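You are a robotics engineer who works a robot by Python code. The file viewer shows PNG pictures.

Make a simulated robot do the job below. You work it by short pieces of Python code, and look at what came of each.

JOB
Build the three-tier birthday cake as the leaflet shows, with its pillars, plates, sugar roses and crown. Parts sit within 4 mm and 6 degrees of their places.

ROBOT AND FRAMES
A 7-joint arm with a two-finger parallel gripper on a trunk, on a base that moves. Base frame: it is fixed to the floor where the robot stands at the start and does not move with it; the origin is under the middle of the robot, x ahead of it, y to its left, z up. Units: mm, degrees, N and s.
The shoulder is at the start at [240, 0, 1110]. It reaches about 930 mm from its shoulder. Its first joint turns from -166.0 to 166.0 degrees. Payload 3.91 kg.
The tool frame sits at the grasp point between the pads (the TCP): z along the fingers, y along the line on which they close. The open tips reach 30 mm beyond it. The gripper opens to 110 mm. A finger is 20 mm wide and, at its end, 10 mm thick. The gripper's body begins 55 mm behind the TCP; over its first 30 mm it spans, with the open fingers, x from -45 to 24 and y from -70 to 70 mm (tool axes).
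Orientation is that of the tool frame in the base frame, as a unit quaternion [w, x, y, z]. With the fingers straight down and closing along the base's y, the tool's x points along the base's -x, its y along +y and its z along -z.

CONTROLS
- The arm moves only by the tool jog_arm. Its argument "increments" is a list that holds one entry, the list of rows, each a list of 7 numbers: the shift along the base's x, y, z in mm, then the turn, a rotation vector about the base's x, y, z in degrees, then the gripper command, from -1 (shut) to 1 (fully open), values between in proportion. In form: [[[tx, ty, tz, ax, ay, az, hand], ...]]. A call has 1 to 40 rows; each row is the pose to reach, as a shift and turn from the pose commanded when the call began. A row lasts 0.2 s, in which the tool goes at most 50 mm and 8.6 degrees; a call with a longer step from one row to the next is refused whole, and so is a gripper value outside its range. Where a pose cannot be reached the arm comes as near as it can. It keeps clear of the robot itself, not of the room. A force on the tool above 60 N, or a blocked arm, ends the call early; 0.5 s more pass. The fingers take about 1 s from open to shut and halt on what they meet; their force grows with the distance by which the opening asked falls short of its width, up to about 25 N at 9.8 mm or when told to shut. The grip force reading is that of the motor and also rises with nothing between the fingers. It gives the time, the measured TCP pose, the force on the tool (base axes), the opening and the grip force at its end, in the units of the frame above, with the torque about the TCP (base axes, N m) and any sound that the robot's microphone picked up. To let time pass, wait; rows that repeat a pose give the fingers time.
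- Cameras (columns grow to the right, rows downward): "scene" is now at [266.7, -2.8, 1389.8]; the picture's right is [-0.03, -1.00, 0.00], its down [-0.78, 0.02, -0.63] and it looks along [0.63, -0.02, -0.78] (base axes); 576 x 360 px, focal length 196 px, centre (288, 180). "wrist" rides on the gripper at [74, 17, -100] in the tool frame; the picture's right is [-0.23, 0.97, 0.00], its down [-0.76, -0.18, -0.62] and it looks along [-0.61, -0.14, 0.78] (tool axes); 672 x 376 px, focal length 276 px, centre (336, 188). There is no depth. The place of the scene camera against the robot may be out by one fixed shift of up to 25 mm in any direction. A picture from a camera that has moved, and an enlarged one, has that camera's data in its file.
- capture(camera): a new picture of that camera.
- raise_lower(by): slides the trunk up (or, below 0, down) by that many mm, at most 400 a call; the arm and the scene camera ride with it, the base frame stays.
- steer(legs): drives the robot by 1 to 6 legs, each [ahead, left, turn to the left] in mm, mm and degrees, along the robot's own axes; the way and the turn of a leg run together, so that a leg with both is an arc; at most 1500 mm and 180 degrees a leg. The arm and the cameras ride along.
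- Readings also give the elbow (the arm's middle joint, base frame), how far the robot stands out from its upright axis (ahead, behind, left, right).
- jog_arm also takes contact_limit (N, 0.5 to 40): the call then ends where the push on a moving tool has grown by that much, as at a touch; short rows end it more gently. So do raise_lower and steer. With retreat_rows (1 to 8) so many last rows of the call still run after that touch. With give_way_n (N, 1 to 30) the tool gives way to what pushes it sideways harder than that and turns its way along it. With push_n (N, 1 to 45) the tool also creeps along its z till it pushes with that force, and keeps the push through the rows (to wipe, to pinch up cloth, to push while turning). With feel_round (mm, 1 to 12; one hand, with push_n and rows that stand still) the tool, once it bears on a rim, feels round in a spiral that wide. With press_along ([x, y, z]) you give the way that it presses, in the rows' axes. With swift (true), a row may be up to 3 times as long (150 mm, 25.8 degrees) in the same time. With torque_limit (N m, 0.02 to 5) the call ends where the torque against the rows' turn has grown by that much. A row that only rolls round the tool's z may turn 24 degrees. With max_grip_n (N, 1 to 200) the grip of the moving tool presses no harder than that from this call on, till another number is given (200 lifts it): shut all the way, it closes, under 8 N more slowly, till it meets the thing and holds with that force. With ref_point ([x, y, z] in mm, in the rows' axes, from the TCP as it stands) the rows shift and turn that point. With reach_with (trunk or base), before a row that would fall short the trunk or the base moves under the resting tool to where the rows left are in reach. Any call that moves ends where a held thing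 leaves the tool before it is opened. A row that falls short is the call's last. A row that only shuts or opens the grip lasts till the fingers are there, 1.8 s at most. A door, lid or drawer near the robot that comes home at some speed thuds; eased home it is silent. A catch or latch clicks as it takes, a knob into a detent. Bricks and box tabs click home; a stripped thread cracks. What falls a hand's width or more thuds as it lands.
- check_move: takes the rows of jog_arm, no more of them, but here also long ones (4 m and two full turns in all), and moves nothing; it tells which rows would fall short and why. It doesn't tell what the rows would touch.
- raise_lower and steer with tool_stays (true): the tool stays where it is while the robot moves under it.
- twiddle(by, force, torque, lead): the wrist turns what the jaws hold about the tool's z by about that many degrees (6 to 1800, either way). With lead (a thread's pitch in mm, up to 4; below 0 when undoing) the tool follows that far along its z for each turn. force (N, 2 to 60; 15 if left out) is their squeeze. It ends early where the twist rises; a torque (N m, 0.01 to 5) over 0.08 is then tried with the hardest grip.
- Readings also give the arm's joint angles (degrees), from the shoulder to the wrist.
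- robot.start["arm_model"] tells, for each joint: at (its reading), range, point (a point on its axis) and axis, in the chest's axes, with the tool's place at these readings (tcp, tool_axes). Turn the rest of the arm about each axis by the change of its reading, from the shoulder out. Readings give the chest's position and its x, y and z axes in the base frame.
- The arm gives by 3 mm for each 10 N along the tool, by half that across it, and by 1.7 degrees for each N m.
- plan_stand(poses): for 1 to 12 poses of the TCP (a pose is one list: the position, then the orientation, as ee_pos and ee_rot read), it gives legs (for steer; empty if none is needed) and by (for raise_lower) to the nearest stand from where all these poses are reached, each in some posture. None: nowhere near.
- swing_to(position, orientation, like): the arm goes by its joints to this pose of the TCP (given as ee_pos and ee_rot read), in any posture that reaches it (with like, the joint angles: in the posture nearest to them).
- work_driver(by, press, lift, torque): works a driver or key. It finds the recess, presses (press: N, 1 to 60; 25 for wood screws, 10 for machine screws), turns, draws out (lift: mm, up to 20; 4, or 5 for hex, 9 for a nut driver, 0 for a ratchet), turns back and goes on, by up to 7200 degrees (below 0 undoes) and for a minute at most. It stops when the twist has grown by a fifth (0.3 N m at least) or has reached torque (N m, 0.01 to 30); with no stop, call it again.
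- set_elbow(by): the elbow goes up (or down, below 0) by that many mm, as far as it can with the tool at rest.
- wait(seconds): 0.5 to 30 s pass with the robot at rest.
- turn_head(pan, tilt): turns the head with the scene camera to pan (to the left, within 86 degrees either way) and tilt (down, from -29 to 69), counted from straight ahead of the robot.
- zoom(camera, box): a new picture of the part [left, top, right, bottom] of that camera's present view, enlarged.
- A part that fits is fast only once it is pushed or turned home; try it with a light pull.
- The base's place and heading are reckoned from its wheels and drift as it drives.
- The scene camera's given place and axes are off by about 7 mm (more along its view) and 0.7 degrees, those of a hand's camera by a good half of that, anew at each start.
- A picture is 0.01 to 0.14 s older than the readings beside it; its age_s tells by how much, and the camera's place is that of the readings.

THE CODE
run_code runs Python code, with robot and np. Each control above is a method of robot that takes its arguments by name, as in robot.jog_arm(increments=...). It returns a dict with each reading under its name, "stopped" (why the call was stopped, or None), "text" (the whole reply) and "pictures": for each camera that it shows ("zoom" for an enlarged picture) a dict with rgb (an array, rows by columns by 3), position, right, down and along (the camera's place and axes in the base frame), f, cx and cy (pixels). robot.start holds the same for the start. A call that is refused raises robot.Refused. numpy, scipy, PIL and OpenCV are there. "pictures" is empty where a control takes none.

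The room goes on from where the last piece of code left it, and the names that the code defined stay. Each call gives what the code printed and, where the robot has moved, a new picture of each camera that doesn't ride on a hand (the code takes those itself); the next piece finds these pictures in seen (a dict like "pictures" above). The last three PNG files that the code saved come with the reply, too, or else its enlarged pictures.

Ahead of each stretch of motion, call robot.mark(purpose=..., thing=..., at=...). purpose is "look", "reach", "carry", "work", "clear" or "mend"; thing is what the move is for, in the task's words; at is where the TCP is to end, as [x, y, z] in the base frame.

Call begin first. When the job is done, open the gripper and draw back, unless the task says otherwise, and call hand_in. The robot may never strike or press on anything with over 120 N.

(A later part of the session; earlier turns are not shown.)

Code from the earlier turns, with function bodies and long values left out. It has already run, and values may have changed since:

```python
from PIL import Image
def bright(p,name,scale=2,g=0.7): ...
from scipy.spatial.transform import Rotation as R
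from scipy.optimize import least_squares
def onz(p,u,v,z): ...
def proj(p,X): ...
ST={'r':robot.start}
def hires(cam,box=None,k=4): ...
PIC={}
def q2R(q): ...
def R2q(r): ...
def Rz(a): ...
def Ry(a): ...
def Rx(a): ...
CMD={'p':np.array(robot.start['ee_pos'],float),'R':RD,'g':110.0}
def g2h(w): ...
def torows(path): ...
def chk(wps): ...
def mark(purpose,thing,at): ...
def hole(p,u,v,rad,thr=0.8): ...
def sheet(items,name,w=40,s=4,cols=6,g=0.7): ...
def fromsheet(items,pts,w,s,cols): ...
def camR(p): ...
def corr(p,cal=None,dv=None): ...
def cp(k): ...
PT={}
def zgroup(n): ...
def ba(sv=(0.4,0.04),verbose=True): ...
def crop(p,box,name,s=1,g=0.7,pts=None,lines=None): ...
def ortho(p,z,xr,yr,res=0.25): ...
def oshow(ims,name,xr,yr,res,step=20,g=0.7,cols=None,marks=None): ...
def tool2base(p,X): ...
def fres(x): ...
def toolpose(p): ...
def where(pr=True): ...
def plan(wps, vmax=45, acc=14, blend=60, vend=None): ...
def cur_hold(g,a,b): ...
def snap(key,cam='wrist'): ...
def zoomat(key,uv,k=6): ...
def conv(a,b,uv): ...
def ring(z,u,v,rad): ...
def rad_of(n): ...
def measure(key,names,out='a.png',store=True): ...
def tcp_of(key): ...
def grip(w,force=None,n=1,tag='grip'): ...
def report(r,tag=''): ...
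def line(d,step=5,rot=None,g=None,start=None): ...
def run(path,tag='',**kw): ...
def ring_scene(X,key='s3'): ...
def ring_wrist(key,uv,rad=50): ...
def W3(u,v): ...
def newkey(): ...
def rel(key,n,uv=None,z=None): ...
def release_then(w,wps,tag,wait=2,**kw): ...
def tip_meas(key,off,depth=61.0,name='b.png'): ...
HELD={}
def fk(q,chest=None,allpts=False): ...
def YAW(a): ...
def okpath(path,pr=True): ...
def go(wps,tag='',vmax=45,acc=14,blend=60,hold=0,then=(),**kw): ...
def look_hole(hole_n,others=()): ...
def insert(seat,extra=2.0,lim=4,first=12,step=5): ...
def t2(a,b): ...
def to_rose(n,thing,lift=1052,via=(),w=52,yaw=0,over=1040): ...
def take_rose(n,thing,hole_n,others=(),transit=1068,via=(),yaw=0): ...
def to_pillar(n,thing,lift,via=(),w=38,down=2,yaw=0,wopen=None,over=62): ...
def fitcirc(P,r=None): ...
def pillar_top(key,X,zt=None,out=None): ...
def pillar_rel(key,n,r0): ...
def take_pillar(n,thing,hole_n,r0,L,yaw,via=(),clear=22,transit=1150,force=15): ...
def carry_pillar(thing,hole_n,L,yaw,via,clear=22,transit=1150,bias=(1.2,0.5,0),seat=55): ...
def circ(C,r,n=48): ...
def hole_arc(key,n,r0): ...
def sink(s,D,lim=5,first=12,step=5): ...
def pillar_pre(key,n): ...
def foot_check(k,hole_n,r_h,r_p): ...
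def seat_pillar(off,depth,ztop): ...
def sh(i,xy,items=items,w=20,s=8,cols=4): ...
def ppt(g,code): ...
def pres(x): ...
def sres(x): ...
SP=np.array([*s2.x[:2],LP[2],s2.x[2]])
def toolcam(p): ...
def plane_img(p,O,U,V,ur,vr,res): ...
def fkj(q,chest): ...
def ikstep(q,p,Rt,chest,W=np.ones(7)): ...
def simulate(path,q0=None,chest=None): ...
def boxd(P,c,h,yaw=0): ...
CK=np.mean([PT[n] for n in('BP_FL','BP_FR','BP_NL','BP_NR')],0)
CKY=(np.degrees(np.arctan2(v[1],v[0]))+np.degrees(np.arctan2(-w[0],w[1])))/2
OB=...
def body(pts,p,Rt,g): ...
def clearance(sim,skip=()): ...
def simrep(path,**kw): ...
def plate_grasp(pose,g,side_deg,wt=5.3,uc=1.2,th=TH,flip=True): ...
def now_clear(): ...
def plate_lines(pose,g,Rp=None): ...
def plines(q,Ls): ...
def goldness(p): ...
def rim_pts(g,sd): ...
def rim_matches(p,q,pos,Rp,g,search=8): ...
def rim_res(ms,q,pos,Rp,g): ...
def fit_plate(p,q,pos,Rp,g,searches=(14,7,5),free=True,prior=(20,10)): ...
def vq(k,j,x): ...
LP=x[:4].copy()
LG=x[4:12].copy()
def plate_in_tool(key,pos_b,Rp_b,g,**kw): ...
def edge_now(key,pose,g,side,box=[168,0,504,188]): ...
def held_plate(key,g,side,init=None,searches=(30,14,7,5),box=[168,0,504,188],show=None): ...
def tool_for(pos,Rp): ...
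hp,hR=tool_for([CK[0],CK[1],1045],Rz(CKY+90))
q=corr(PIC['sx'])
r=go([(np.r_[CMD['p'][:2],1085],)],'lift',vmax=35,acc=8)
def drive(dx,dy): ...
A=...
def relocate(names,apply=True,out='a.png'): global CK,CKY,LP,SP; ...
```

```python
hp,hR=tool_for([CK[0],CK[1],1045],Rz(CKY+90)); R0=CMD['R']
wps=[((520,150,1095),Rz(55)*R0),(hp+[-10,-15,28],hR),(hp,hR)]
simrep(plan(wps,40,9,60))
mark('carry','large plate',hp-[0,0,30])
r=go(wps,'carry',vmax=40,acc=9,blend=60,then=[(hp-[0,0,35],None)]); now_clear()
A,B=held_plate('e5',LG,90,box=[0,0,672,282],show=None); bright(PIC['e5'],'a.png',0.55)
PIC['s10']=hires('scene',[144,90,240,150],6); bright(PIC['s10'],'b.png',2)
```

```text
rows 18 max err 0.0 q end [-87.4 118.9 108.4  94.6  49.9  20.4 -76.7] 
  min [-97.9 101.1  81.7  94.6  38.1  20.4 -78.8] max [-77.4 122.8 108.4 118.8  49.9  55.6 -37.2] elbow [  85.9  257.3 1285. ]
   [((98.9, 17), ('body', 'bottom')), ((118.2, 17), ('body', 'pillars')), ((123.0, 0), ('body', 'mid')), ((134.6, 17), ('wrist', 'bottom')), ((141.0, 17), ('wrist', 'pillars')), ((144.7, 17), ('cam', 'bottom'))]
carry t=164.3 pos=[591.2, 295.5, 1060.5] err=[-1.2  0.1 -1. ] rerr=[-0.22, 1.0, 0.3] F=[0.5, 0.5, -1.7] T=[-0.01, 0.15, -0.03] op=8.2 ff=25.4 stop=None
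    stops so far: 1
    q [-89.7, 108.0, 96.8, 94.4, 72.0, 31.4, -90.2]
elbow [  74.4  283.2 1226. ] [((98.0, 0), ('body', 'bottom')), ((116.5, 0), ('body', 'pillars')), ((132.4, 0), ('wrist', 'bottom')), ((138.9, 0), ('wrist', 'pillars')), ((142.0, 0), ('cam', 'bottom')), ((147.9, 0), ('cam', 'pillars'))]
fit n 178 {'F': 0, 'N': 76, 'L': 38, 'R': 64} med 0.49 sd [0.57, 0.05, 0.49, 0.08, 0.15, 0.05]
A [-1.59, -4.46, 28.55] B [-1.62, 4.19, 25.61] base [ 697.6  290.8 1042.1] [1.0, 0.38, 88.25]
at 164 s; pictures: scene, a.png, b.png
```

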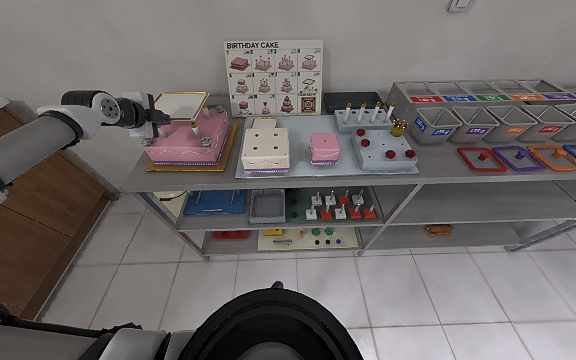

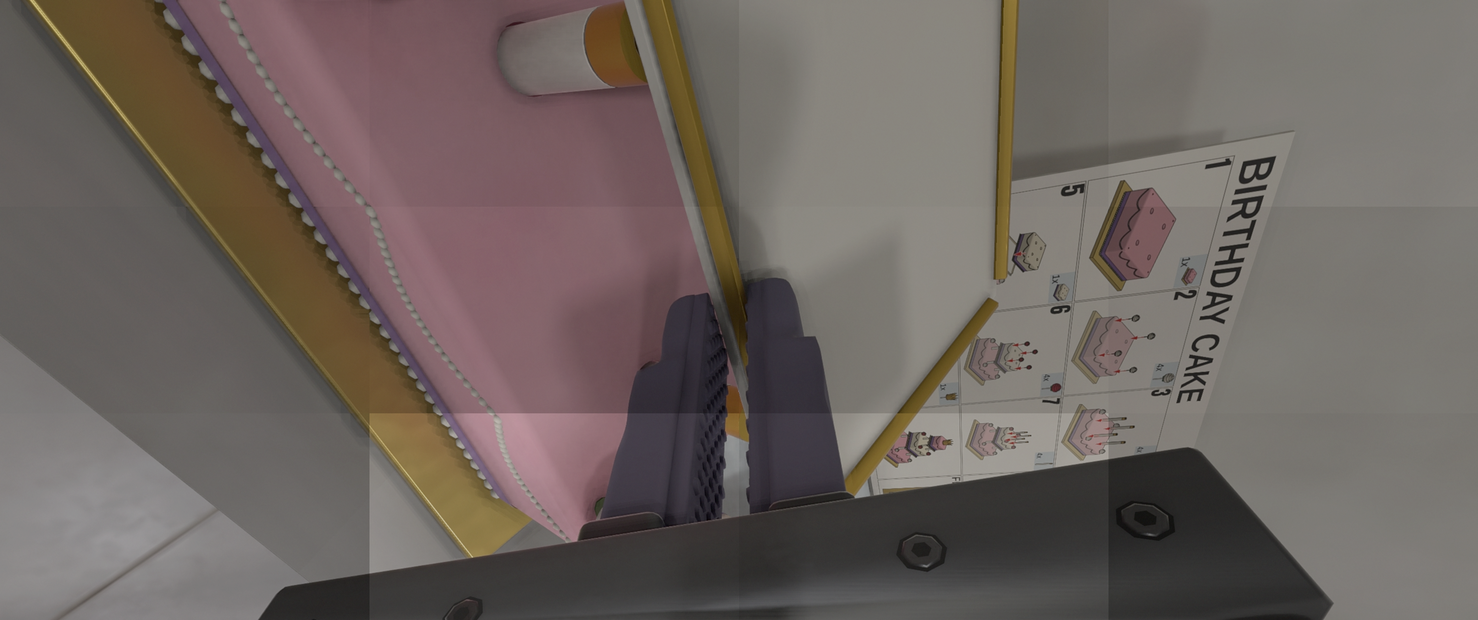

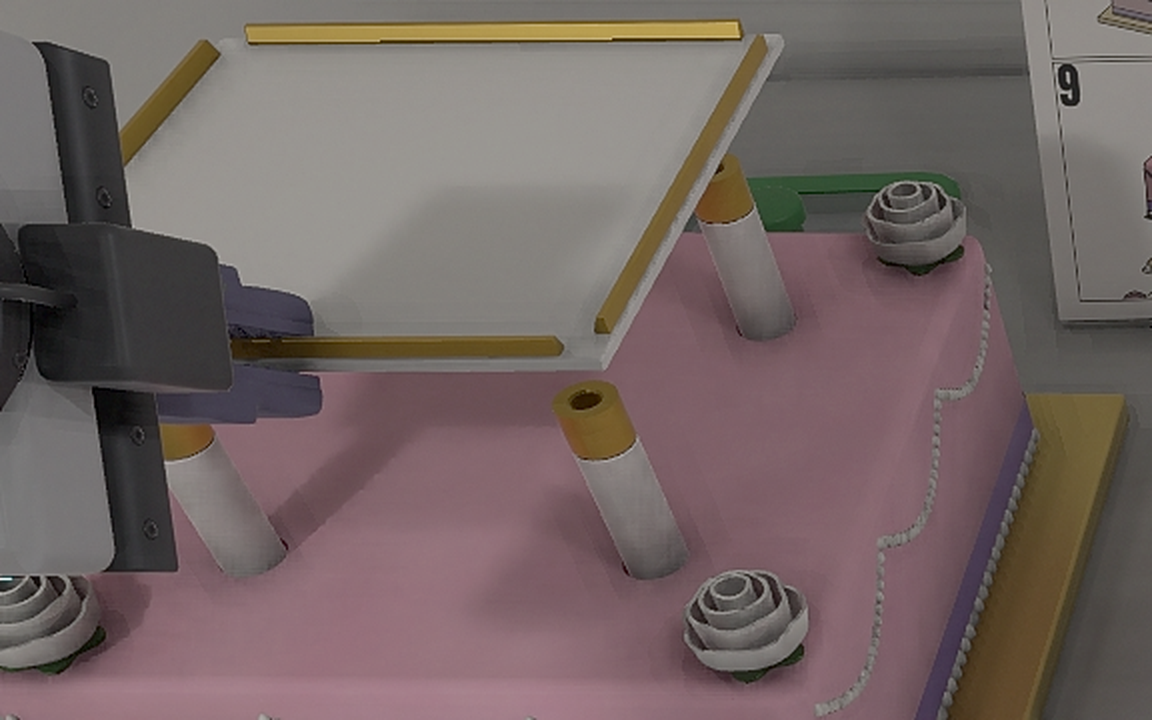

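```python
def pil_lines(names,ztop,r,band,zb):
    L=[]
    for n in names:
        for z in (ztop,ztop-band,zb): L.append(circ([PT[n][0],PT[n][1],z],r,25))
    return L
BPN=['BP_NL','BP_NR','BP_FL','BP_FR']
qs=corr(PIC['s10']); t,Rt=toolpose(PIC['e5']); pw=t+Rt.apply(HELD['pt']); Rw=Rt*HELD['Rpt']
ps,Rs=fit_plate(PIC['s10'],qs,pw,Rw,LG,(6,4,3),prior=(2,1)); print('scene fit',ps,np.round(Rs.as_euler('xyz',degrees=True),2))
crop(PIC['s10'],(0,0,576,360),'b.png',2.2,lines=plines(qs,pil_lines(BPN,1011,9,16,955.7)+plate_lines(pw,LG,Rw)[:1]))
qw=corr(PIC['e5']); crop(PIC['e5'],(850,0,1400,260),'a.png',2.3,lines=plines(qw,pil_lines(BPN[:1],1011,9,16,955.7)+[circ(PT['BP_NL'],9.65)]))
print(onz(qs,585/2,399/2,1011)-PT['BP_NR'])
```

```text
fit n 273 {'F': 38, 'N': 92, 'L': 51, 'R': 92} med 0.25 sd [0.84, 0.44, 0.48, 0.06, 0.05, 0.05]
scene fit [ 696.8  292.2 1040.9] [ 1.1  0.5 88. ]
[-0.1 -0.4 55.3]
at 164 s; pictures: b.png, a.png
```

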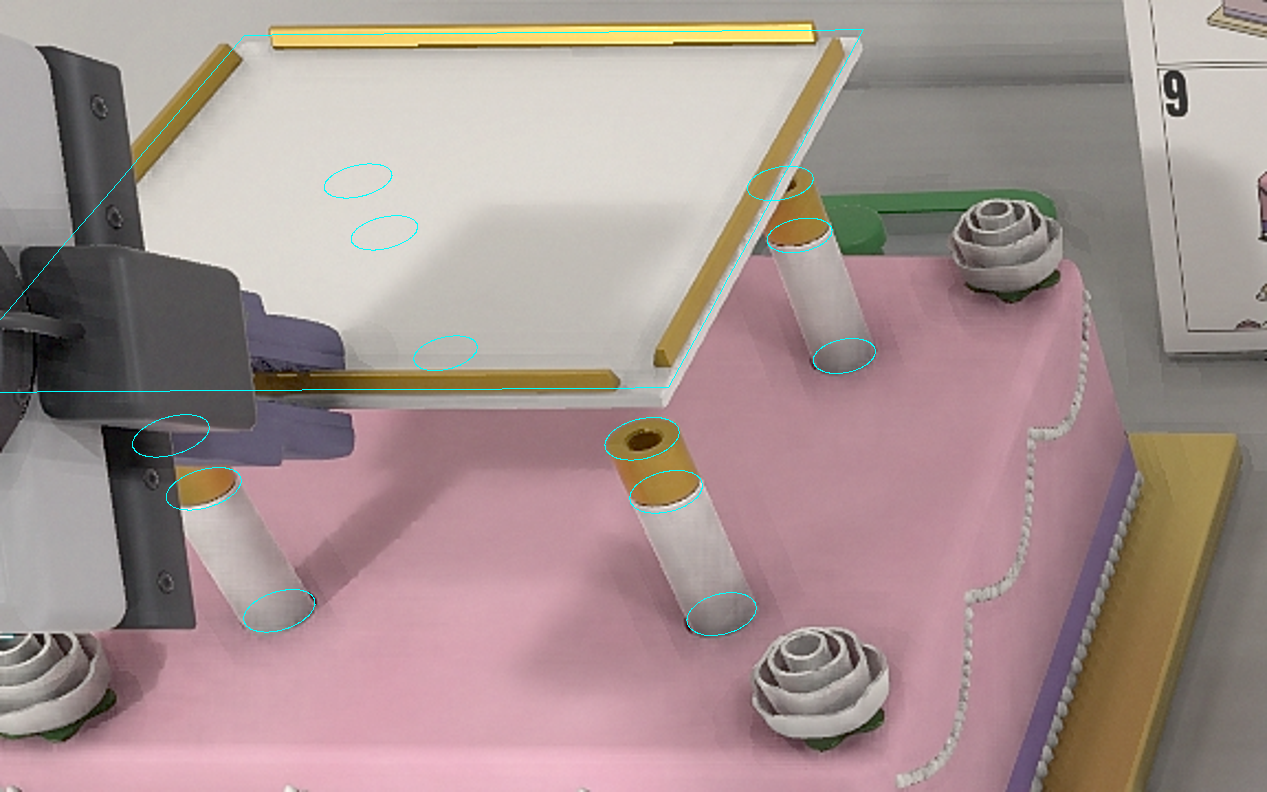

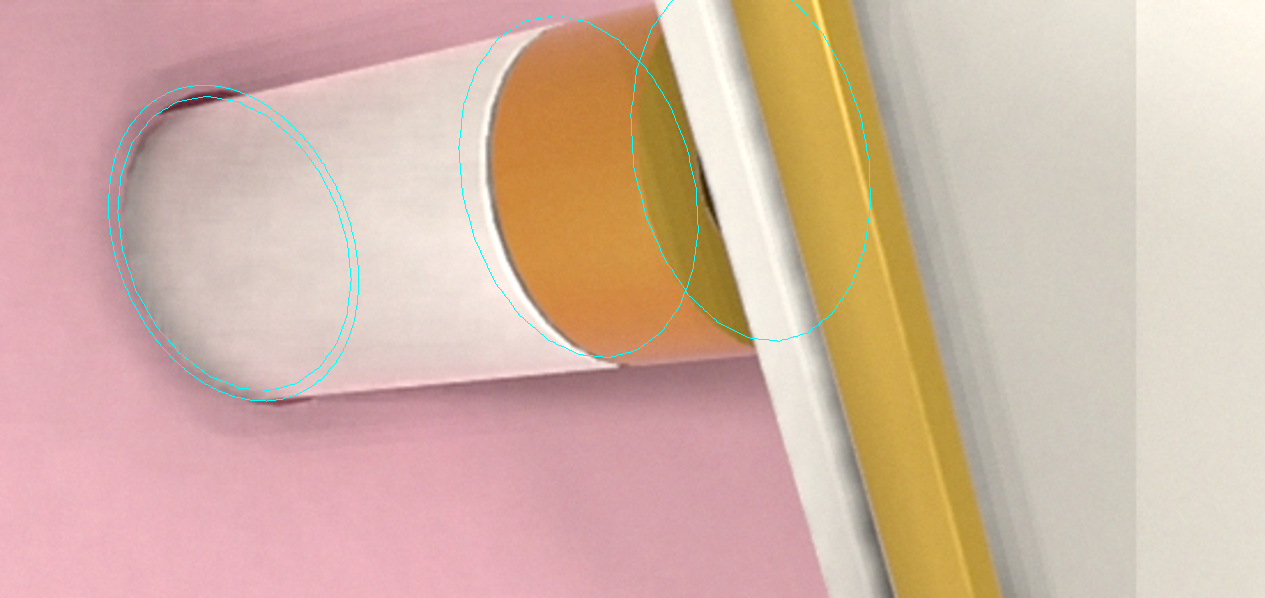

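```python
def move_obj(pe,Re,pd,Rd):
    """command pose that takes a held thing from its estimated pose to the desired one"""
    dR=Rd*Re.inv(); return np.array(pd)+dR.apply(CMD['p']-np.array(pe)),dR*CMD['R']
pe=np.array([696.8,292.1,1041.8]); Re=R.from_euler('xyz',[1.05,0.45,88.1],degrees=True); Rd=Rz(CKY+90)
p1,R1=move_obj(pe,Re,[698.3,290.2,1033],Rd)
path=plan([(p1,R1)],5,5); path+=line([0,0,-19.5],3.3,rot=R1,start=p1)
r=run(path,'lower',contact_limit=2.5)
A,B=held_plate('e6',LG,90,box=[168,0,504,188]); bright(PIC['e6'],'a.png',0.8)
PIC['s10']=hires('scene',[144,90,240,150],6); qs=corr(PIC['s10']); t,Rt=toolpose(PIC['e6']); pw=t+Rt.apply(HELD['pt']); Rw=Rt*HELD['Rpt']
ps,Rs=fit_plate(PIC['s10'],qs,pw,Rw,LG,(6,4,3),prior=(2,1)); print('scene fit',ps,np.round(Rs.as_euler('xyz',degrees=True),2)); bright(PIC['s10'],'b.png',2)
```

```text
lower t=166.5 pos=[591.3, 294.6, 1031.2] err=[-2.3  0.3 -0. ] rerr=[-0.37, 0.9, 0.41] F=[1.3, -0.4, -0.2] T=[-0.02, 0.03, -0.04] op=8.2 ff=25.6 stop=None
    stops so far: 1
fit n 151 {'F': 0, 'N': 50, 'L': 37, 'R': 64} med 0.49 sd [0.42, 0.04, 0.4, 0.07, 0.13, 0.04]
A [-0.41, -4.36, 27.52] B [-0.43, 4.29, 24.6] base [ 697.   289.8 1015.6] [0.06, -0.08, 87.47]
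fit n 268 {'F': 34, 'N': 92, 'L': 50, 'R': 92} med 0.26 sd [0.77, 0.41, 0.47, 0.06, 0.05, 0.05]
scene fit [ 696.8  289.5 1014.9] [-0.1  0.1 87.6]
at 167 s; pictures: scene, a.png, b.png
```

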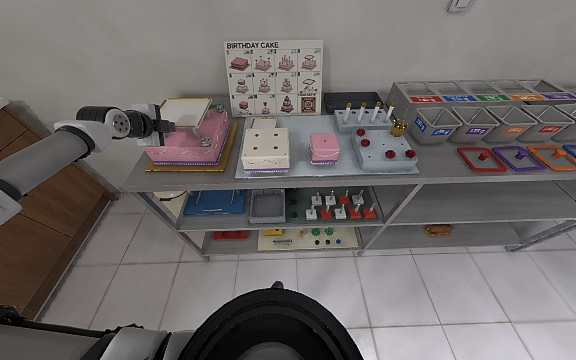

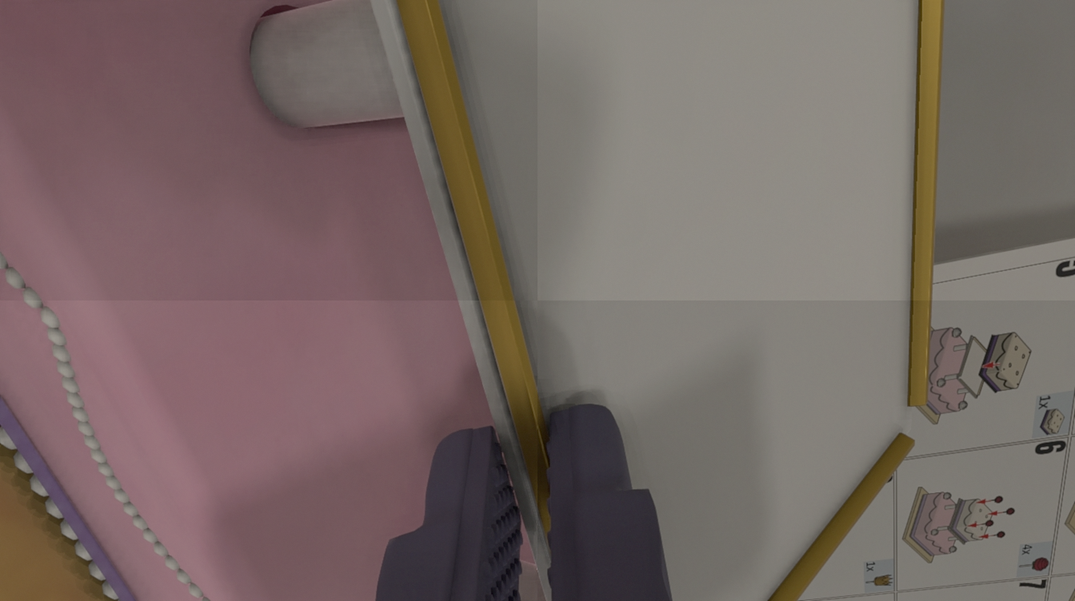

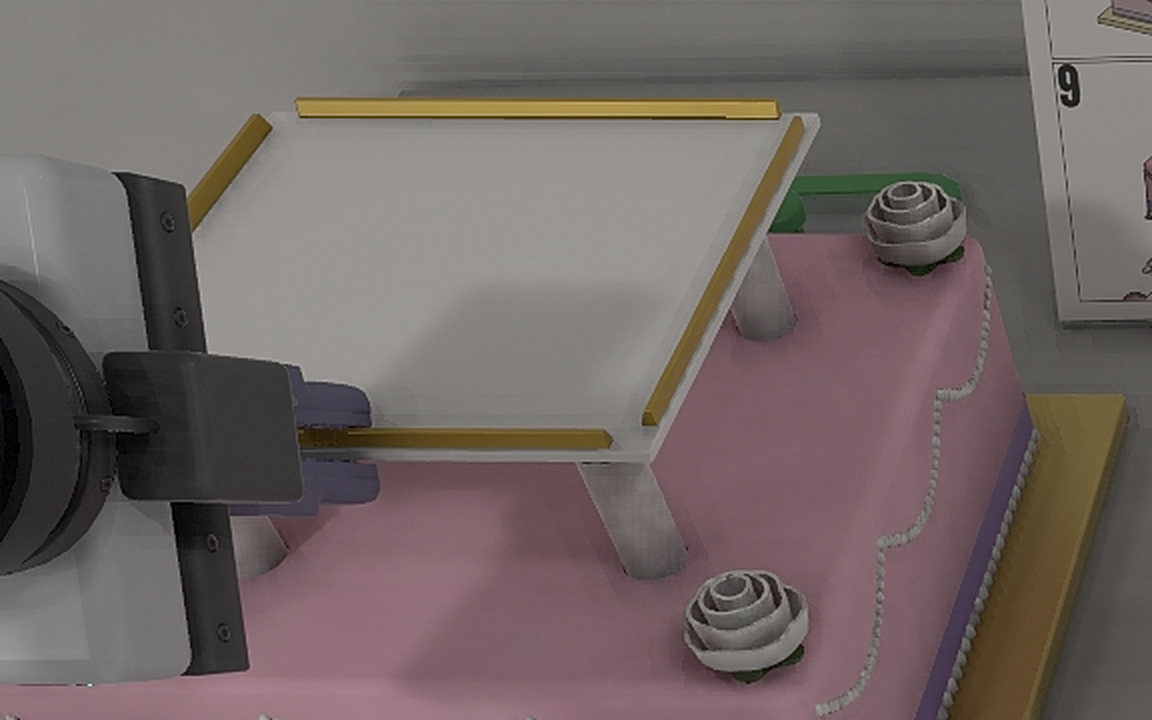

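```python
LPS=np.array([697.0,289.7,1015.1,87.55])
MN=['M_FL','M_FR','M_NL','M_NR','MP_FL','MP_FR','MP_NL','MP_NR']
MC=np.mean([PT[n] for n in MN],0); v=PT['M_FL']+PT['M_FR']-PT['M_NL']-PT['M_NR']; w=PT['M_FL']+PT['M_NL']-PT['M_FR']-PT['M_NR']; MY=(np.degrees(np.arctan2(v[1],v[0]))+np.degrees(np.arctan2(-w[0],w[1])))/2
print(MC,MY,PT['MbNL'],PT['MbNR'],PT['matNR'])
RH=R.from_matrix(np.array([[0,1,0],[0,0,1],[1,0,0]],float).T)  # tool x left, y up, z ahead
mR=Rz(MY)*RH; mp=np.r_[MC[:2],879.2+40.5]+Rz(MY).apply([-80+22-30,0,0]); print(mp)
OB['table']=((797,0,762),(301,1200,100),0); OB['mid']=((*MC[:2],917),(80,80,39),0); OB['plate']=((*CK[:2],1015),(87,87,5),CKY); OB['bottom']=((*CK[:2],920),(118,118,60),CKY); OB['pillars']=((*CK[:2],983),(69,69,28),CKY)
p0=CMD['p'].copy(); R0=CMD['R']; w=R0.apply([0,0,1])
wps=[(p0-w*45,),((490,170,1030),Rz(MY)*Ry(20)*RH,81),(mp+[-62,15,25],mR),(mp+[-50,0,0],mR)]
simrep(plan(wps,blend=40))
mark('clear','large plate',p0-w*45); grip(22,tag='open')
mark('reach','middle tier',mp)
r=go(wps,'pre-mid',blend=40,then=[(mp,None)]); now_clear()
PIC['w12']=hires('wrist',[0,0,672,282],4); Image.fromarray(PIC['w12']['rgb']).rotate(90,expand=True).resize((564,1344),Image.LANCZOS).save('a.png')
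PIC['s12']=hires('scene',[144,90,336,210],6); bright(PIC['s12'],'b.png',1)
```

```text
[602.7  -7.1 955.7] 0.4217517922260978 [522.1  72.1 882.3] [523.  -87.6 882.3] [ 522.2 -551.2  866.7]
[514.7  -7.8 919.7]
rows 13 max err 57.9 q end [-161.8   25.4  147.   142.3  164.    28.1  -93.6] 
  min [-161.8   24.6   92.5   96.8   74.4   14.5 -145.2] max [-91.2 112.1 147.  145.9 164.   42.3 -90.2] elbow [-77.8  -2.1 780.7]
   [((85.3, 0), ('body', 'bottom')), ((85.8, 0), ('body', 'plate')), ((86.0, 12), ('body', 'table')), ((105.7, 0), ('body', 'pillars')), ((108.2, 0), ('wrist', 'plate')), ((109.3, 6), ('body', 'mid'))]
open t=167.3 pos=[590.7, 294.6, 1031.1] err=[-2.9  0.3 -0.1] rerr=[-0.37, 0.9, 0.41] F=[0.1, 0.2, -0.2] T=[0.03, 0.04, 0.03] op=22.1 ff=0.1 stop=None
    mean force: [0.36, 0.07, 0.39] | stops so far: 1
pre-mid t=172.1 pos=[462.7, -7.8, 918.4] err=[-2.  -0.  -1.3] rerr=[-0.23, 0.92, 0.27] F=[-0.9, 0.4, 0.3] T=[0.01, 0.0, -0.01] op=80.8 ff=0.0 stop=None
    stops so far: 1
    q [-67.7, -32.6, 40.7, 142.0, 139.1, 47.0, -35.5]
elbow [  -6.5 -227.5  801. ] [((88.3, 0), ('body', 'table')), ((113.2, 0), ('body', 'mat')), ((113.5, 0), ('body', 'mid')), ((119.9, 0), ('wrist', 'table')), ((130.5, 0), ('cam', 'table')), ((136.8, 0), ('wrist', 'mid'))]
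at 172 s; pictures: scene, a.png, b.png
```

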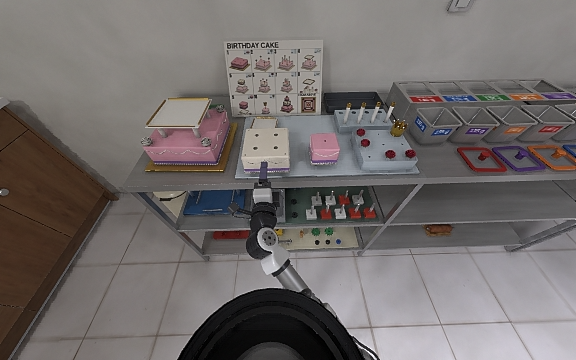

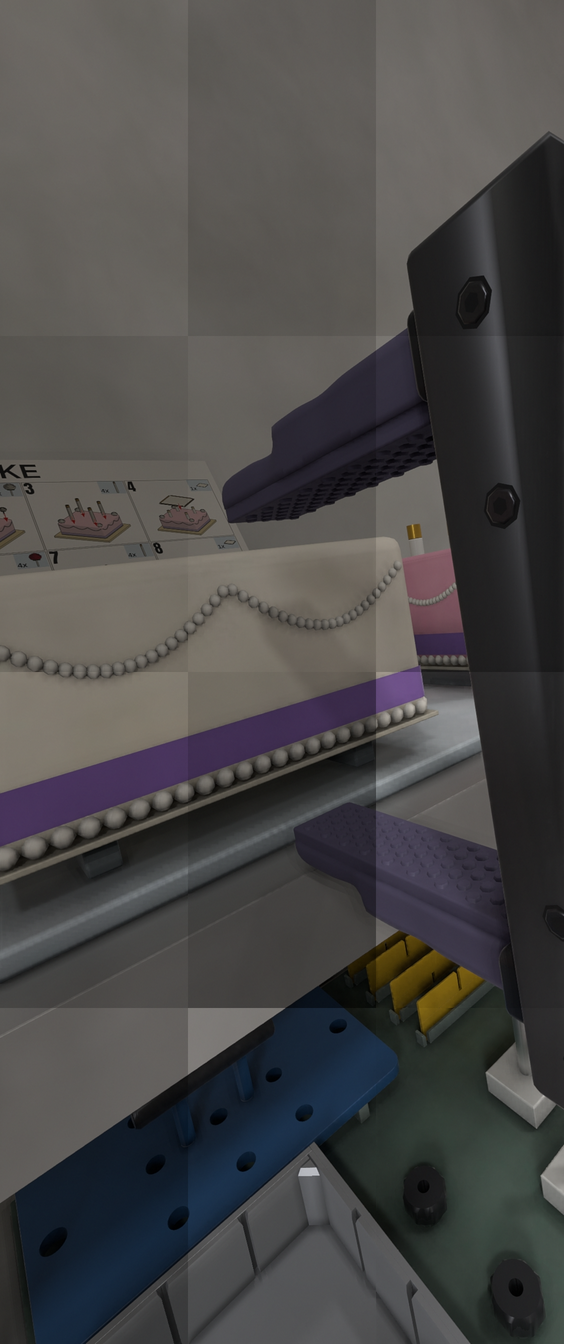

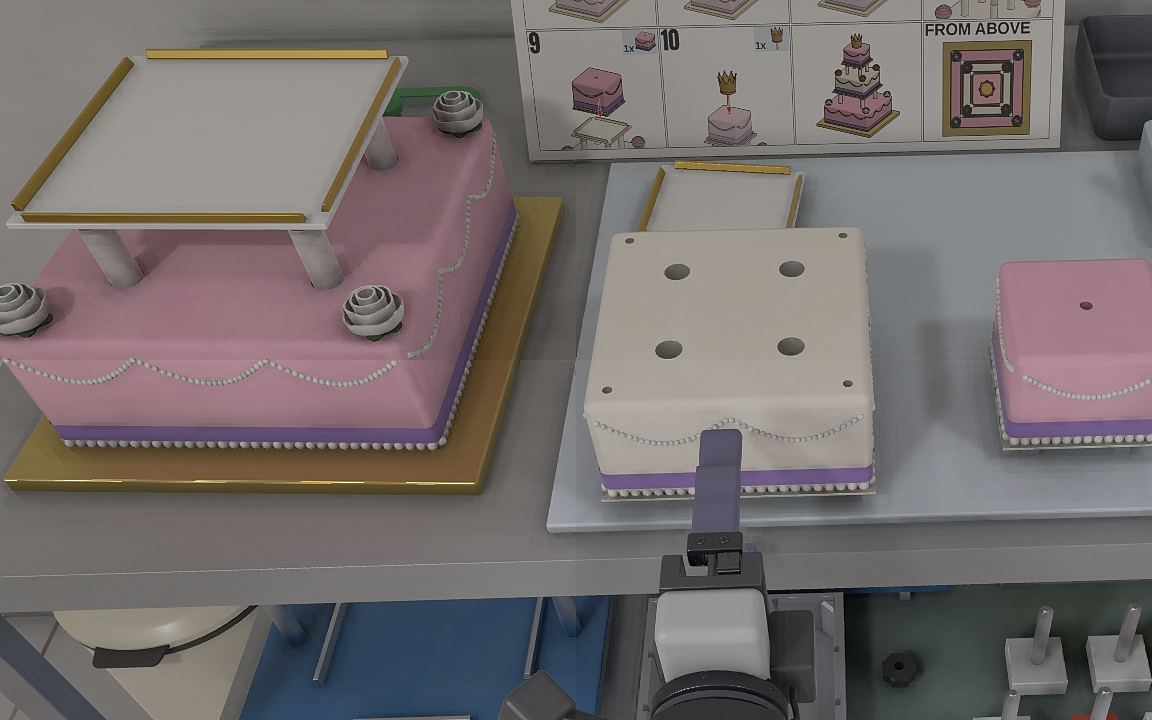

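```python
m=measure('s12',MN,None,store=False); q=corr(PIC['s12']); print({n:np.round(onz(q,*m[n],955.7)-PT[n],1)[:2].tolist() for n in m})
qw=corr(PIC['w12']); t,Rt=toolpose(PIC['w12']); print(t,np.round(np.degrees((Rt*mR.inv()).as_rotvec()),2))
xf=MC[0]-80
c=plane_img(qw,[xf,0,900],[0,-1,0],[0,0,-1],(-75,95),(-65,45),0.125); c.save('a.png')
```

```text
{'M_FL': [-0.3, 0.2], 'M_FR': [-0.2, 0.3], 'M_NL': [-0.3, 0.1], 'M_NR': [-0.0, 0.2], 'MP_FL': [-0.2, 0.2], 'MP_FR': [-0.1, 0.2], 'MP_NL': [-0.1, 0.2], 'MP_NR': [-0.1, 0.1]}
[462.6  -8.4 919.7] [-0.3  0.8  0.3]
at 172 s; pictures: a.png
```

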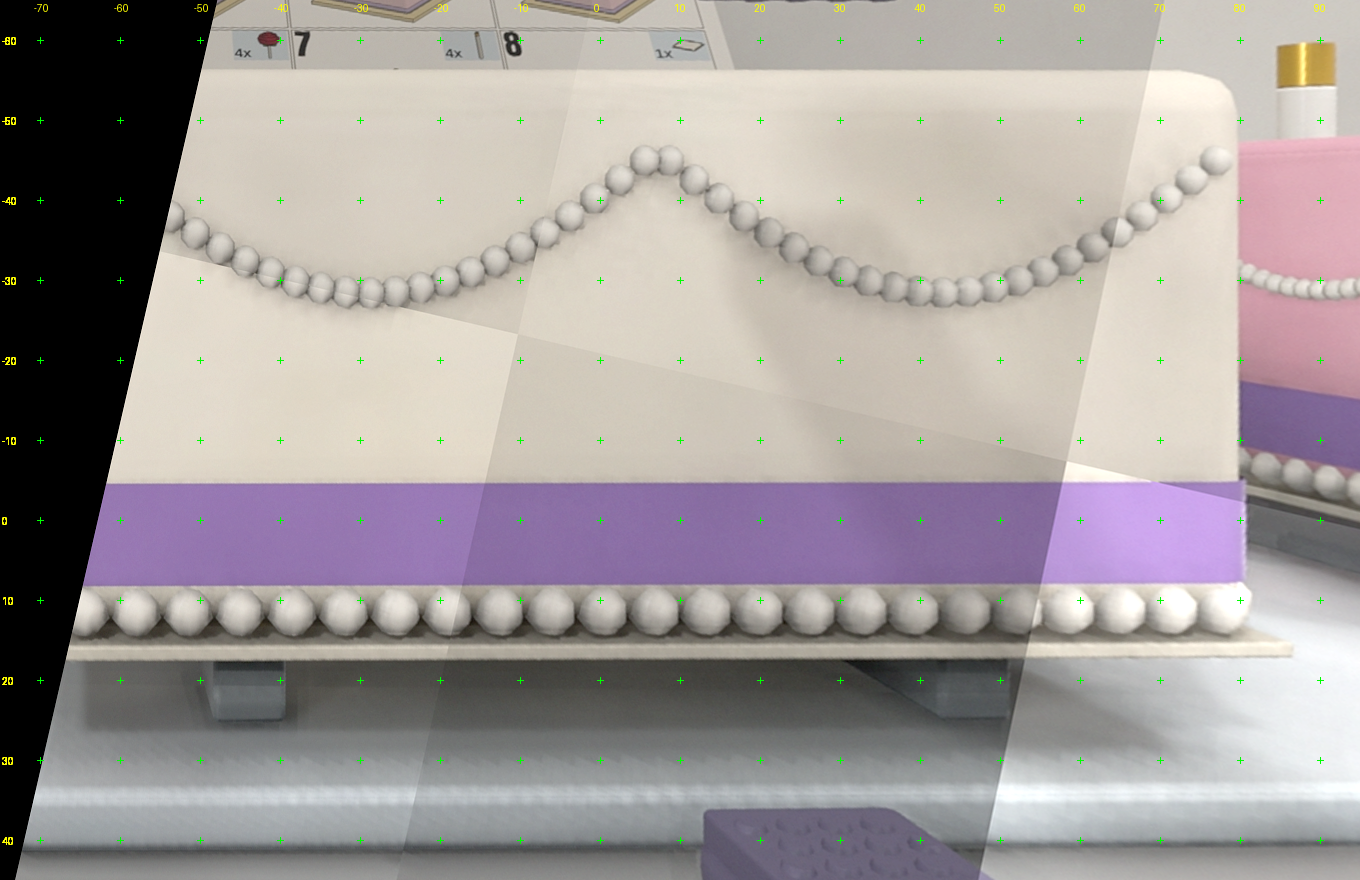

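```python
dR=mR*Rt.inv(); Rc=dR*CMD['R']; p0=CMD['p'].copy()
path=line([14,0.5,1.5],5,rot=Rc); path+=line([37.5,0,0],5,rot=Rc,start=path[-1][0])
okpath(path); r=run(path,'in',contact_limit=3); print(r['joint angles'])
PIC['w13']=hires('wrist',[168,0,504,282],4); qw=corr(PIC['w13']); t,Rt=toolpose(PIC['w13']); print(t,np.round(np.degrees((Rt*mR.inv()).as_rotvec()),2))
c=plane_img(qw,[xf,0,900],[0,-1,0],[0,0,-1],(-50,60),(-75,45),0.125); c.save('a.png')
```

```text
in t=174.8 pos=[513.7, -5.2, 921.9] err=[-2.5  2.1  0.7] rerr=[-0.52, 0.83, 0.14] F=[0.2, -0.2, -0.2] T=[0.02, -0.01, 0.0] op=80.8 ff=0.1 stop=None
    stops so far: 1
[-72.9, -23.7, 50.8, 134.8, 144.7, 43.0, -43.1]
[515.2  -6.5 919.2] [-0.3 -0.  -0.2]
at 175 s; pictures: scene, a.png
```

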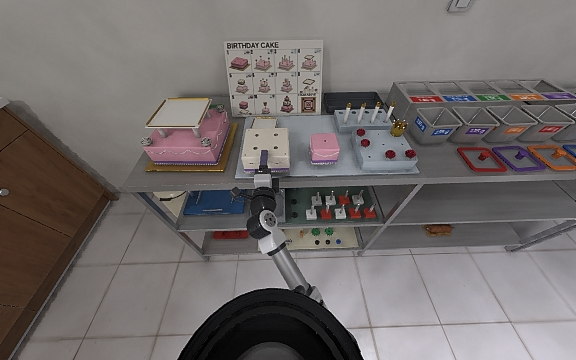

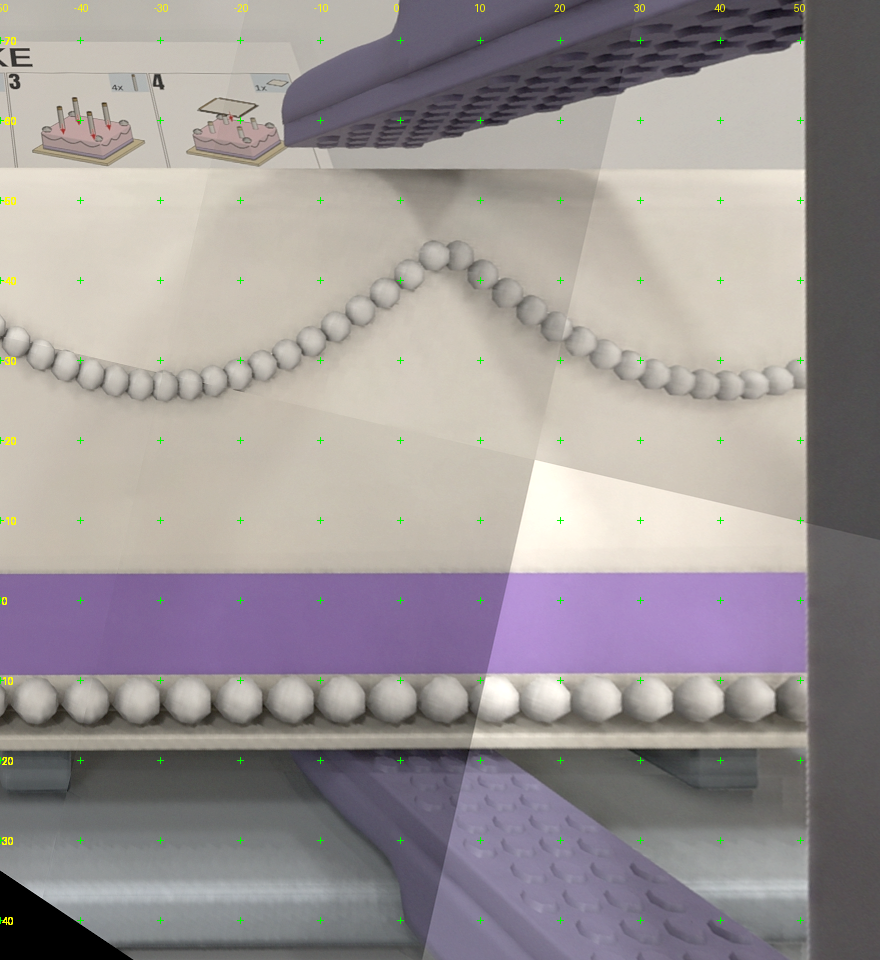

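```python
r=grip(0,25,n=2)
mark('carry','middle tier',[CK[0]-120,CK[1],1057])
r=go([(CMD['p']+[0,0,20],)],'lift',vmax=10,acc=4,hold=3)
MLOC={n:Rz(-MY).apply(PT[n]-MC) for n in MN}
def fit_mid(pos,Rm,names=MN,out=None,zsig=1.0):
    """pos: centre of the tier's top"""
    snap('sx','scene'); q=corr(PIC['sx'])
    for n in MN: PT[n]=np.array(pos)+Rm.apply(MLOC[n])
    m=measure('sx',names,out,store=False); ns=list(m)
    f=lambda x:np.r_[np.concatenate([(proj(q,pos+x[:3]+(R.from_rotvec(np.radians(x[3:]))*Rm).apply(MLOC[n]))-m[n])*6/0.3 for n in ns]),x[2]/zsig,x[3:5]/2]
    s=least_squares(f,np.zeros(6),loss='soft_l1'); P=pos+s.x[:3]; Rn=R.from_rotvec(np.radians(s.x[3:]))*Rm
    print('tier',P,np.round(Rn.as_euler('xyz',degrees=True),2).tolist(),'n',len(ns),'res',round(float(np.abs(s.fun).max()*.3),2))
    for n in MN: PT[n]=P+Rn.apply(MLOC[n])
    return P,Rn
P,Rm=fit_mid(MC+[0,0,20.5],Rz(MY))
PIC['w14']=hires('wrist',[168,0,504,282],4); qw=corr(PIC['w14']); t,Rt=toolpose(PIC['w14']); print(t,np.round(np.degrees((Rt*mR.inv()).as_rotvec()),2))
c=plane_img(qw,[xf,0,920],[0,-1,0],[0,0,-1],(-50,60),(-75,45),0.125); c.save('a.png')
```

```text
grip t=176.3 pos=[514.8, -6.1, 919.6] err=[-1.4  1.2 -1.6] rerr=[-0.52, 1.06, 0.14] F=[0.3, -0.1, -0.5] T=[0.01, 0.13, 0.03] op=74.9 ff=25.2 stop=None
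    mean force: [-0.42, 0.16, -0.08] | stops so far: 1
lift t=178.8 pos=[513.6, -6.7, 940.1] err=[-2.6  0.6 -1.1] rerr=[-0.18, 1.29, 0.26] F=[-0.2, -0.3, -10.2] T=[0.0, 0.87, -0.03] op=74.9 ff=25.0 stop=None
    mean force: [0.07, -0.04, -10.2] | stops so far: 1
    q [-75.9, -22.4, 55.1, 136.9, 149.2, 45.8, -47.6]
tier [603.9  -7.  976.4] [0.25, 0.5, 0.47] n 8 res 0.09
[515.5  -6.9 941.3] [ 0.1  0.3 -0.1]
at 179 s; pictures: scene, a.png
```

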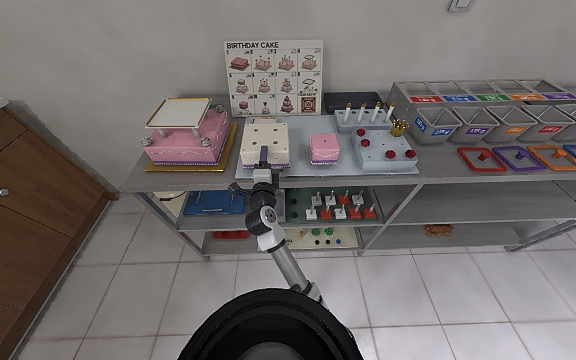

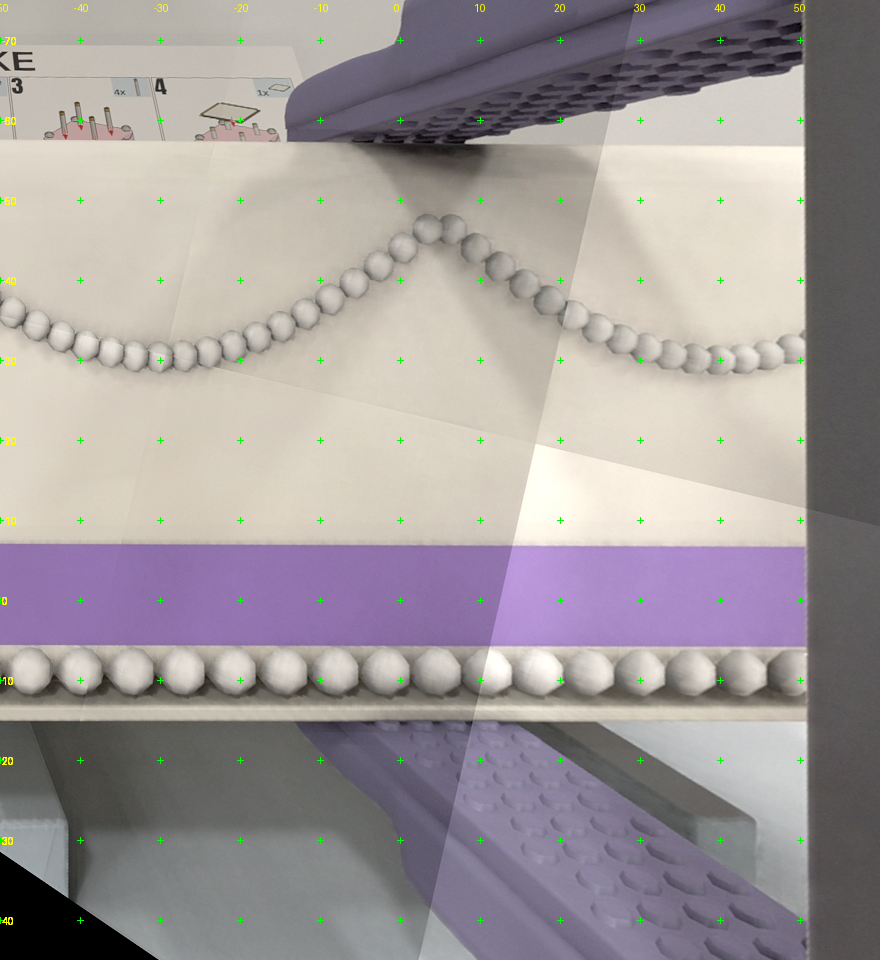

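```python
PIC['s12']=hires('scene',[144,90,240,150],6); qs=corr(PIC['s12']); ps,Rs=fit_plate(PIC['s12'],qs,LPS[:3],Rz(LPS[3]),LG,(6,4,3),prior=(0.7,0.3)); print('plate',ps,np.round(Rs.as_euler('xyz',degrees=True),2))
PY=Rs.as_euler('xyz',degrees=True)[2]-90; PC=ps.copy()
HM=74.9; Rd=Rz(PY)*Ry(1.9)
# near edge of the board 22.5 behind the finger tip; the board rests on the rim top at -85 and on the plate at its far edge
bot_c=PC+Rz(PY).apply([-32.0,0,0])+[0,0,4.6*80/133]; top_c=bot_c+Rd.apply([0,0,HM])
p1,R1=move_obj(P,Rm,top_c+[0,0,18],Rd); print(p1)
p0=CMD['p'].copy(); HELD['mid']=(CMD['R'].inv().apply(P-CMD['p']),CMD['R'].inv()*Rm)
mark('carry','middle tier',p1-[0,0,18])
r=go([(np.r_[p0[:2],1092]+[10,20,0],),(p1+[0,-10,17],R1),(p1,R1)],'carry',vmax=35,acc=6,blend=70,then=[(p1-[0,0,25],None)])
P,Rm=fit_mid(CMD['p']+CMD['R'].apply(HELD['mid'][0]),CMD['R']*HELD['mid'][1],out='b.png'); print('wanted',top_c)
PIC['s13']=hires('scene',[134,84,230,144],6); bright(PIC['s13'],'a.png',2)
PIC['w15']=hires('wrist',[0,0,504,282],4); Image.fromarray(PIC['w15']['rgb']).rotate(90,expand=True).resize((677,1210),Image.LANCZOS).save('c.png')
```

```text
fit n 368 {'F': 92, 'N': 92, 'L': 92, 'R': 92} med 0.26 sd [0.44, 0.26, 0.28, 0.04, 0.04, 0.05]
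plate [ 699.1  291.  1013.8] [ 0.  -0.1 87.9]
[ 581.2  295.6 1076.4]
carry t=185.1 pos=[580.3, 297.7, 1076.6] err=[-0.9  2.1  0.2] rerr=[-0.02, 1.04, 0.15] F=[-0.9, 0.0, -9.5] T=[0.08, 0.91, -0.01] op=74.9 ff=25.0 stop=None
    stops so far: 1
    q [-42.5, 33.8, -5.9, 104.1, 124.6, 67.6, -54.3]
tier [ 669.9  293.1 1109.5] [0.04, 1.81, -2.02] n 8 res 0.11
wanted [ 669.6  292.1 1091.4]
at 185 s; pictures: scene, b.png, a.png, c.png
```

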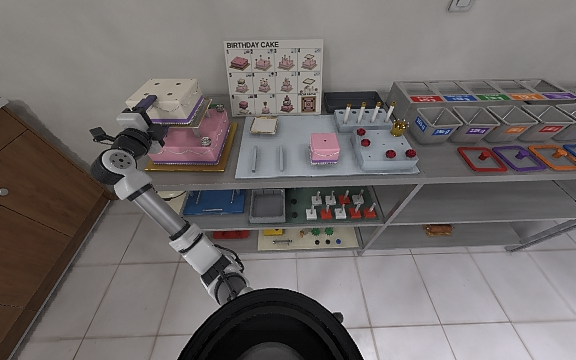

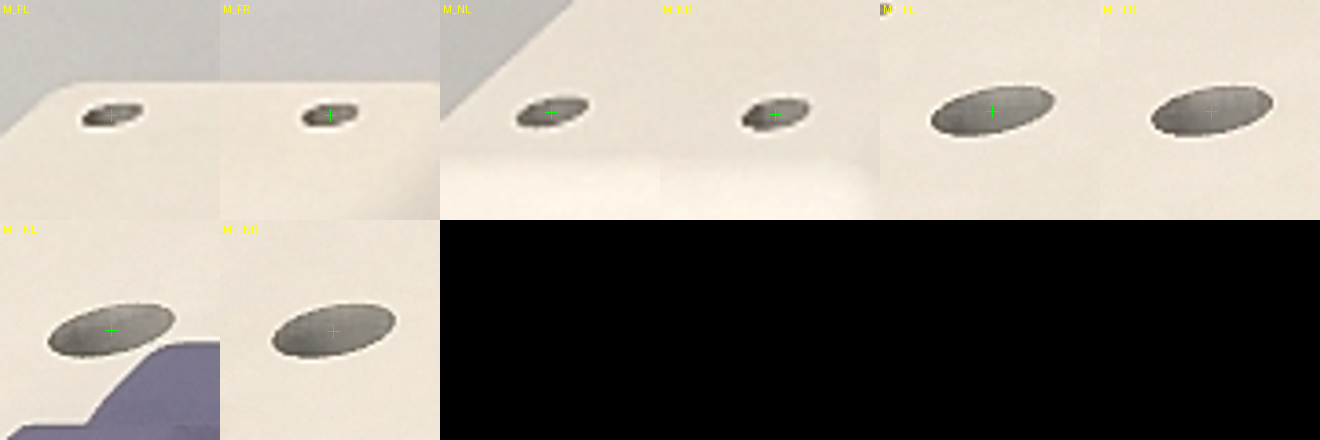

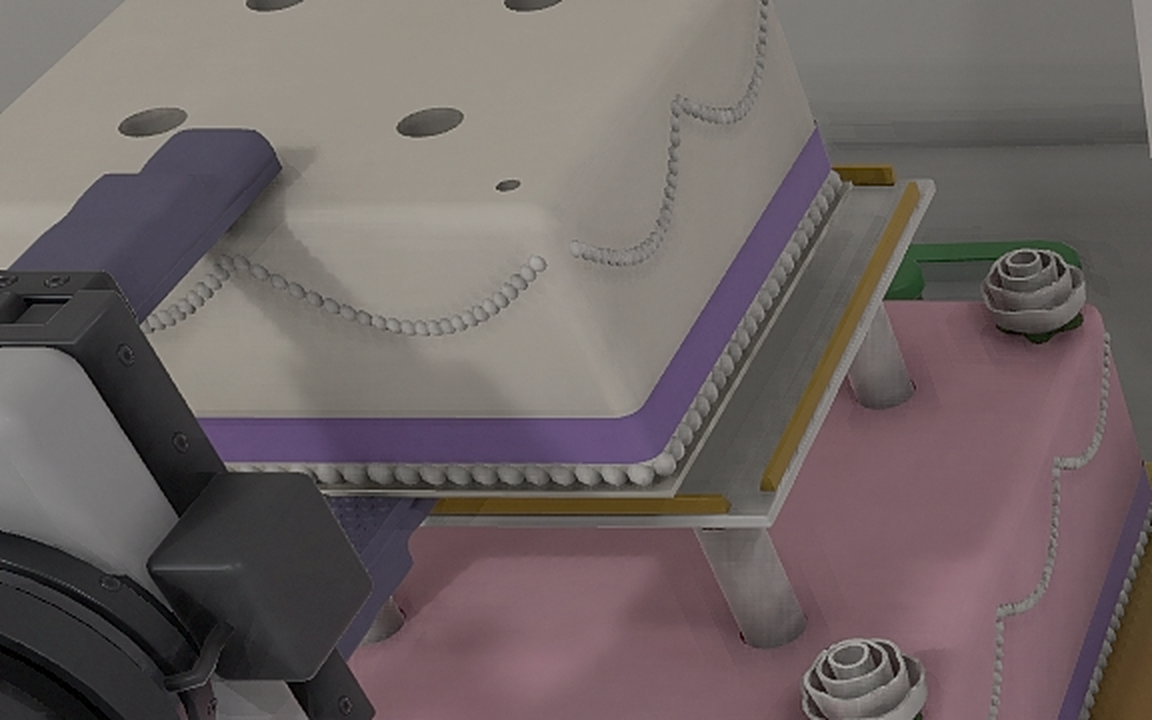

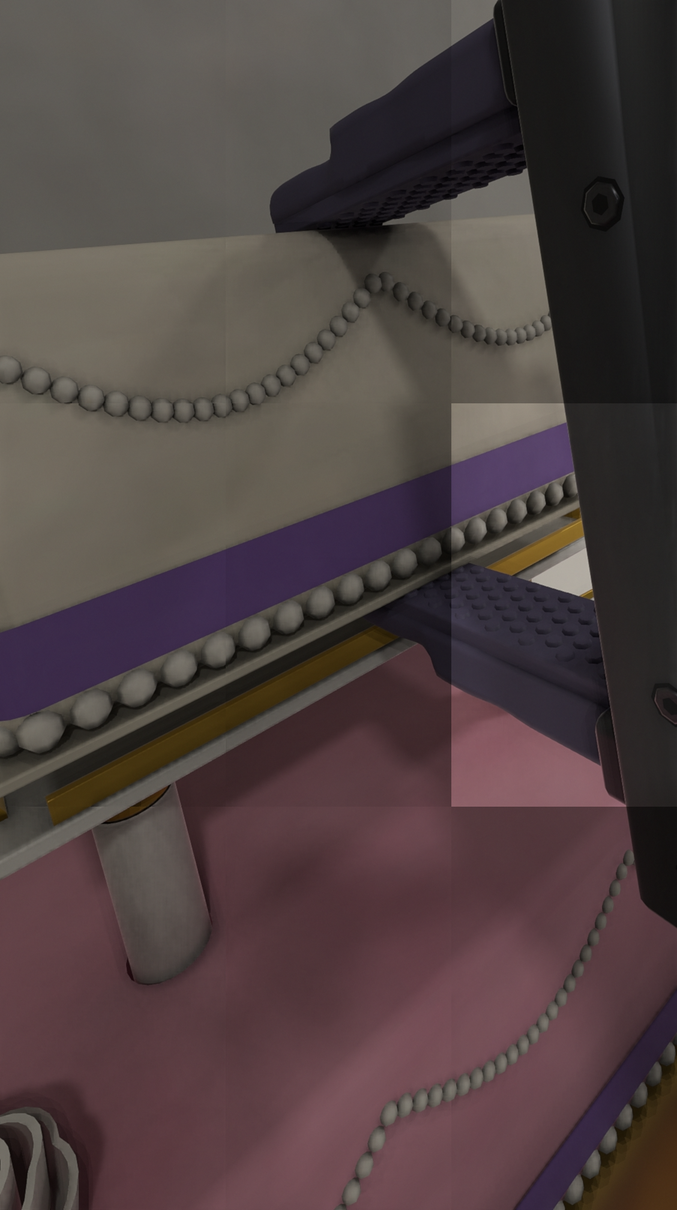

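```python
qs=corr(PIC['s13']); ps,Rs=fit_plate(PIC['s13'],qs,PC,Rz(PY+90),LG,(5,3,3),prior=(0.5,0.1)); print('plate scene',ps,np.round(Rs.as_euler('xyz',degrees=True),2))
def board_lines(P,Rm,a=80,h=HM):
    return [P+Rm.apply(np.array([[a,a,z],[a,-a,z],[-a,-a,z],[-a,a,z],[a,a,z]])) for z in(-h,-h+2)]
crop(PIC['s13'],(100,40,500,320),'a.png',3,lines=plines(qs,board_lines(P,Rm)+plate_lines(ps,LG,Rs)[:1]))
qw=corr(PIC['w15']); t,Rt=toolpose(PIC['w15']); pw,Rw=fit_plate(PIC['w15'],qw,PC,Rz(PY+90),LG,(25,12,6),prior=(1.0,0.05)); print('plate wrist',pw,'tool',t)
tip=t+Rt.apply([0,-42,30]); print('tip in plate frame',Rz(-PY).apply(tip-pw),'scene-based',Rz(-PY).apply(np.array(ST['r']['ee_pos'])+Rt.apply([0,-42,30])-ps))
crop(PIC['w15'],(400,0,1300,1000),None,1.1,lines=plines(qw,board_lines(P,Rm)+plate_lines(pw,LG,Rw))).rotate(90,expand=True).save('b.png')
print('tier in plate frame',Rz(-PY).apply(P+Rm.apply([0,0,-HM])-ps))
```

```text
fit n 153 {'F': 1, 'N': 92, 'L': 47, 'R': 13} med 0.26 sd [0.61, 0.29, 0.4, 0.08, 0.07, 0.06]
plate scene [ 698.6  291.1 1013.6] [-0.  0. 88.]
fit n 76 {'F': 1, 'N': 7, 'L': 68, 'R': 0} med 0.83 sd [0.14, 0.06, 0.1, 0.03, 0.04, 0.03]
plate wrist [ 701.6  290.4 1014.1] tool [ 580.2  297.  1076.2]
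tip in plate frame [-92.7   2.   19.3] scene-based [-89.5   2.1  20.2]
tier in plate frame [-31.1   1.   21.1]
at 185 s; pictures: a.png, b.png
```

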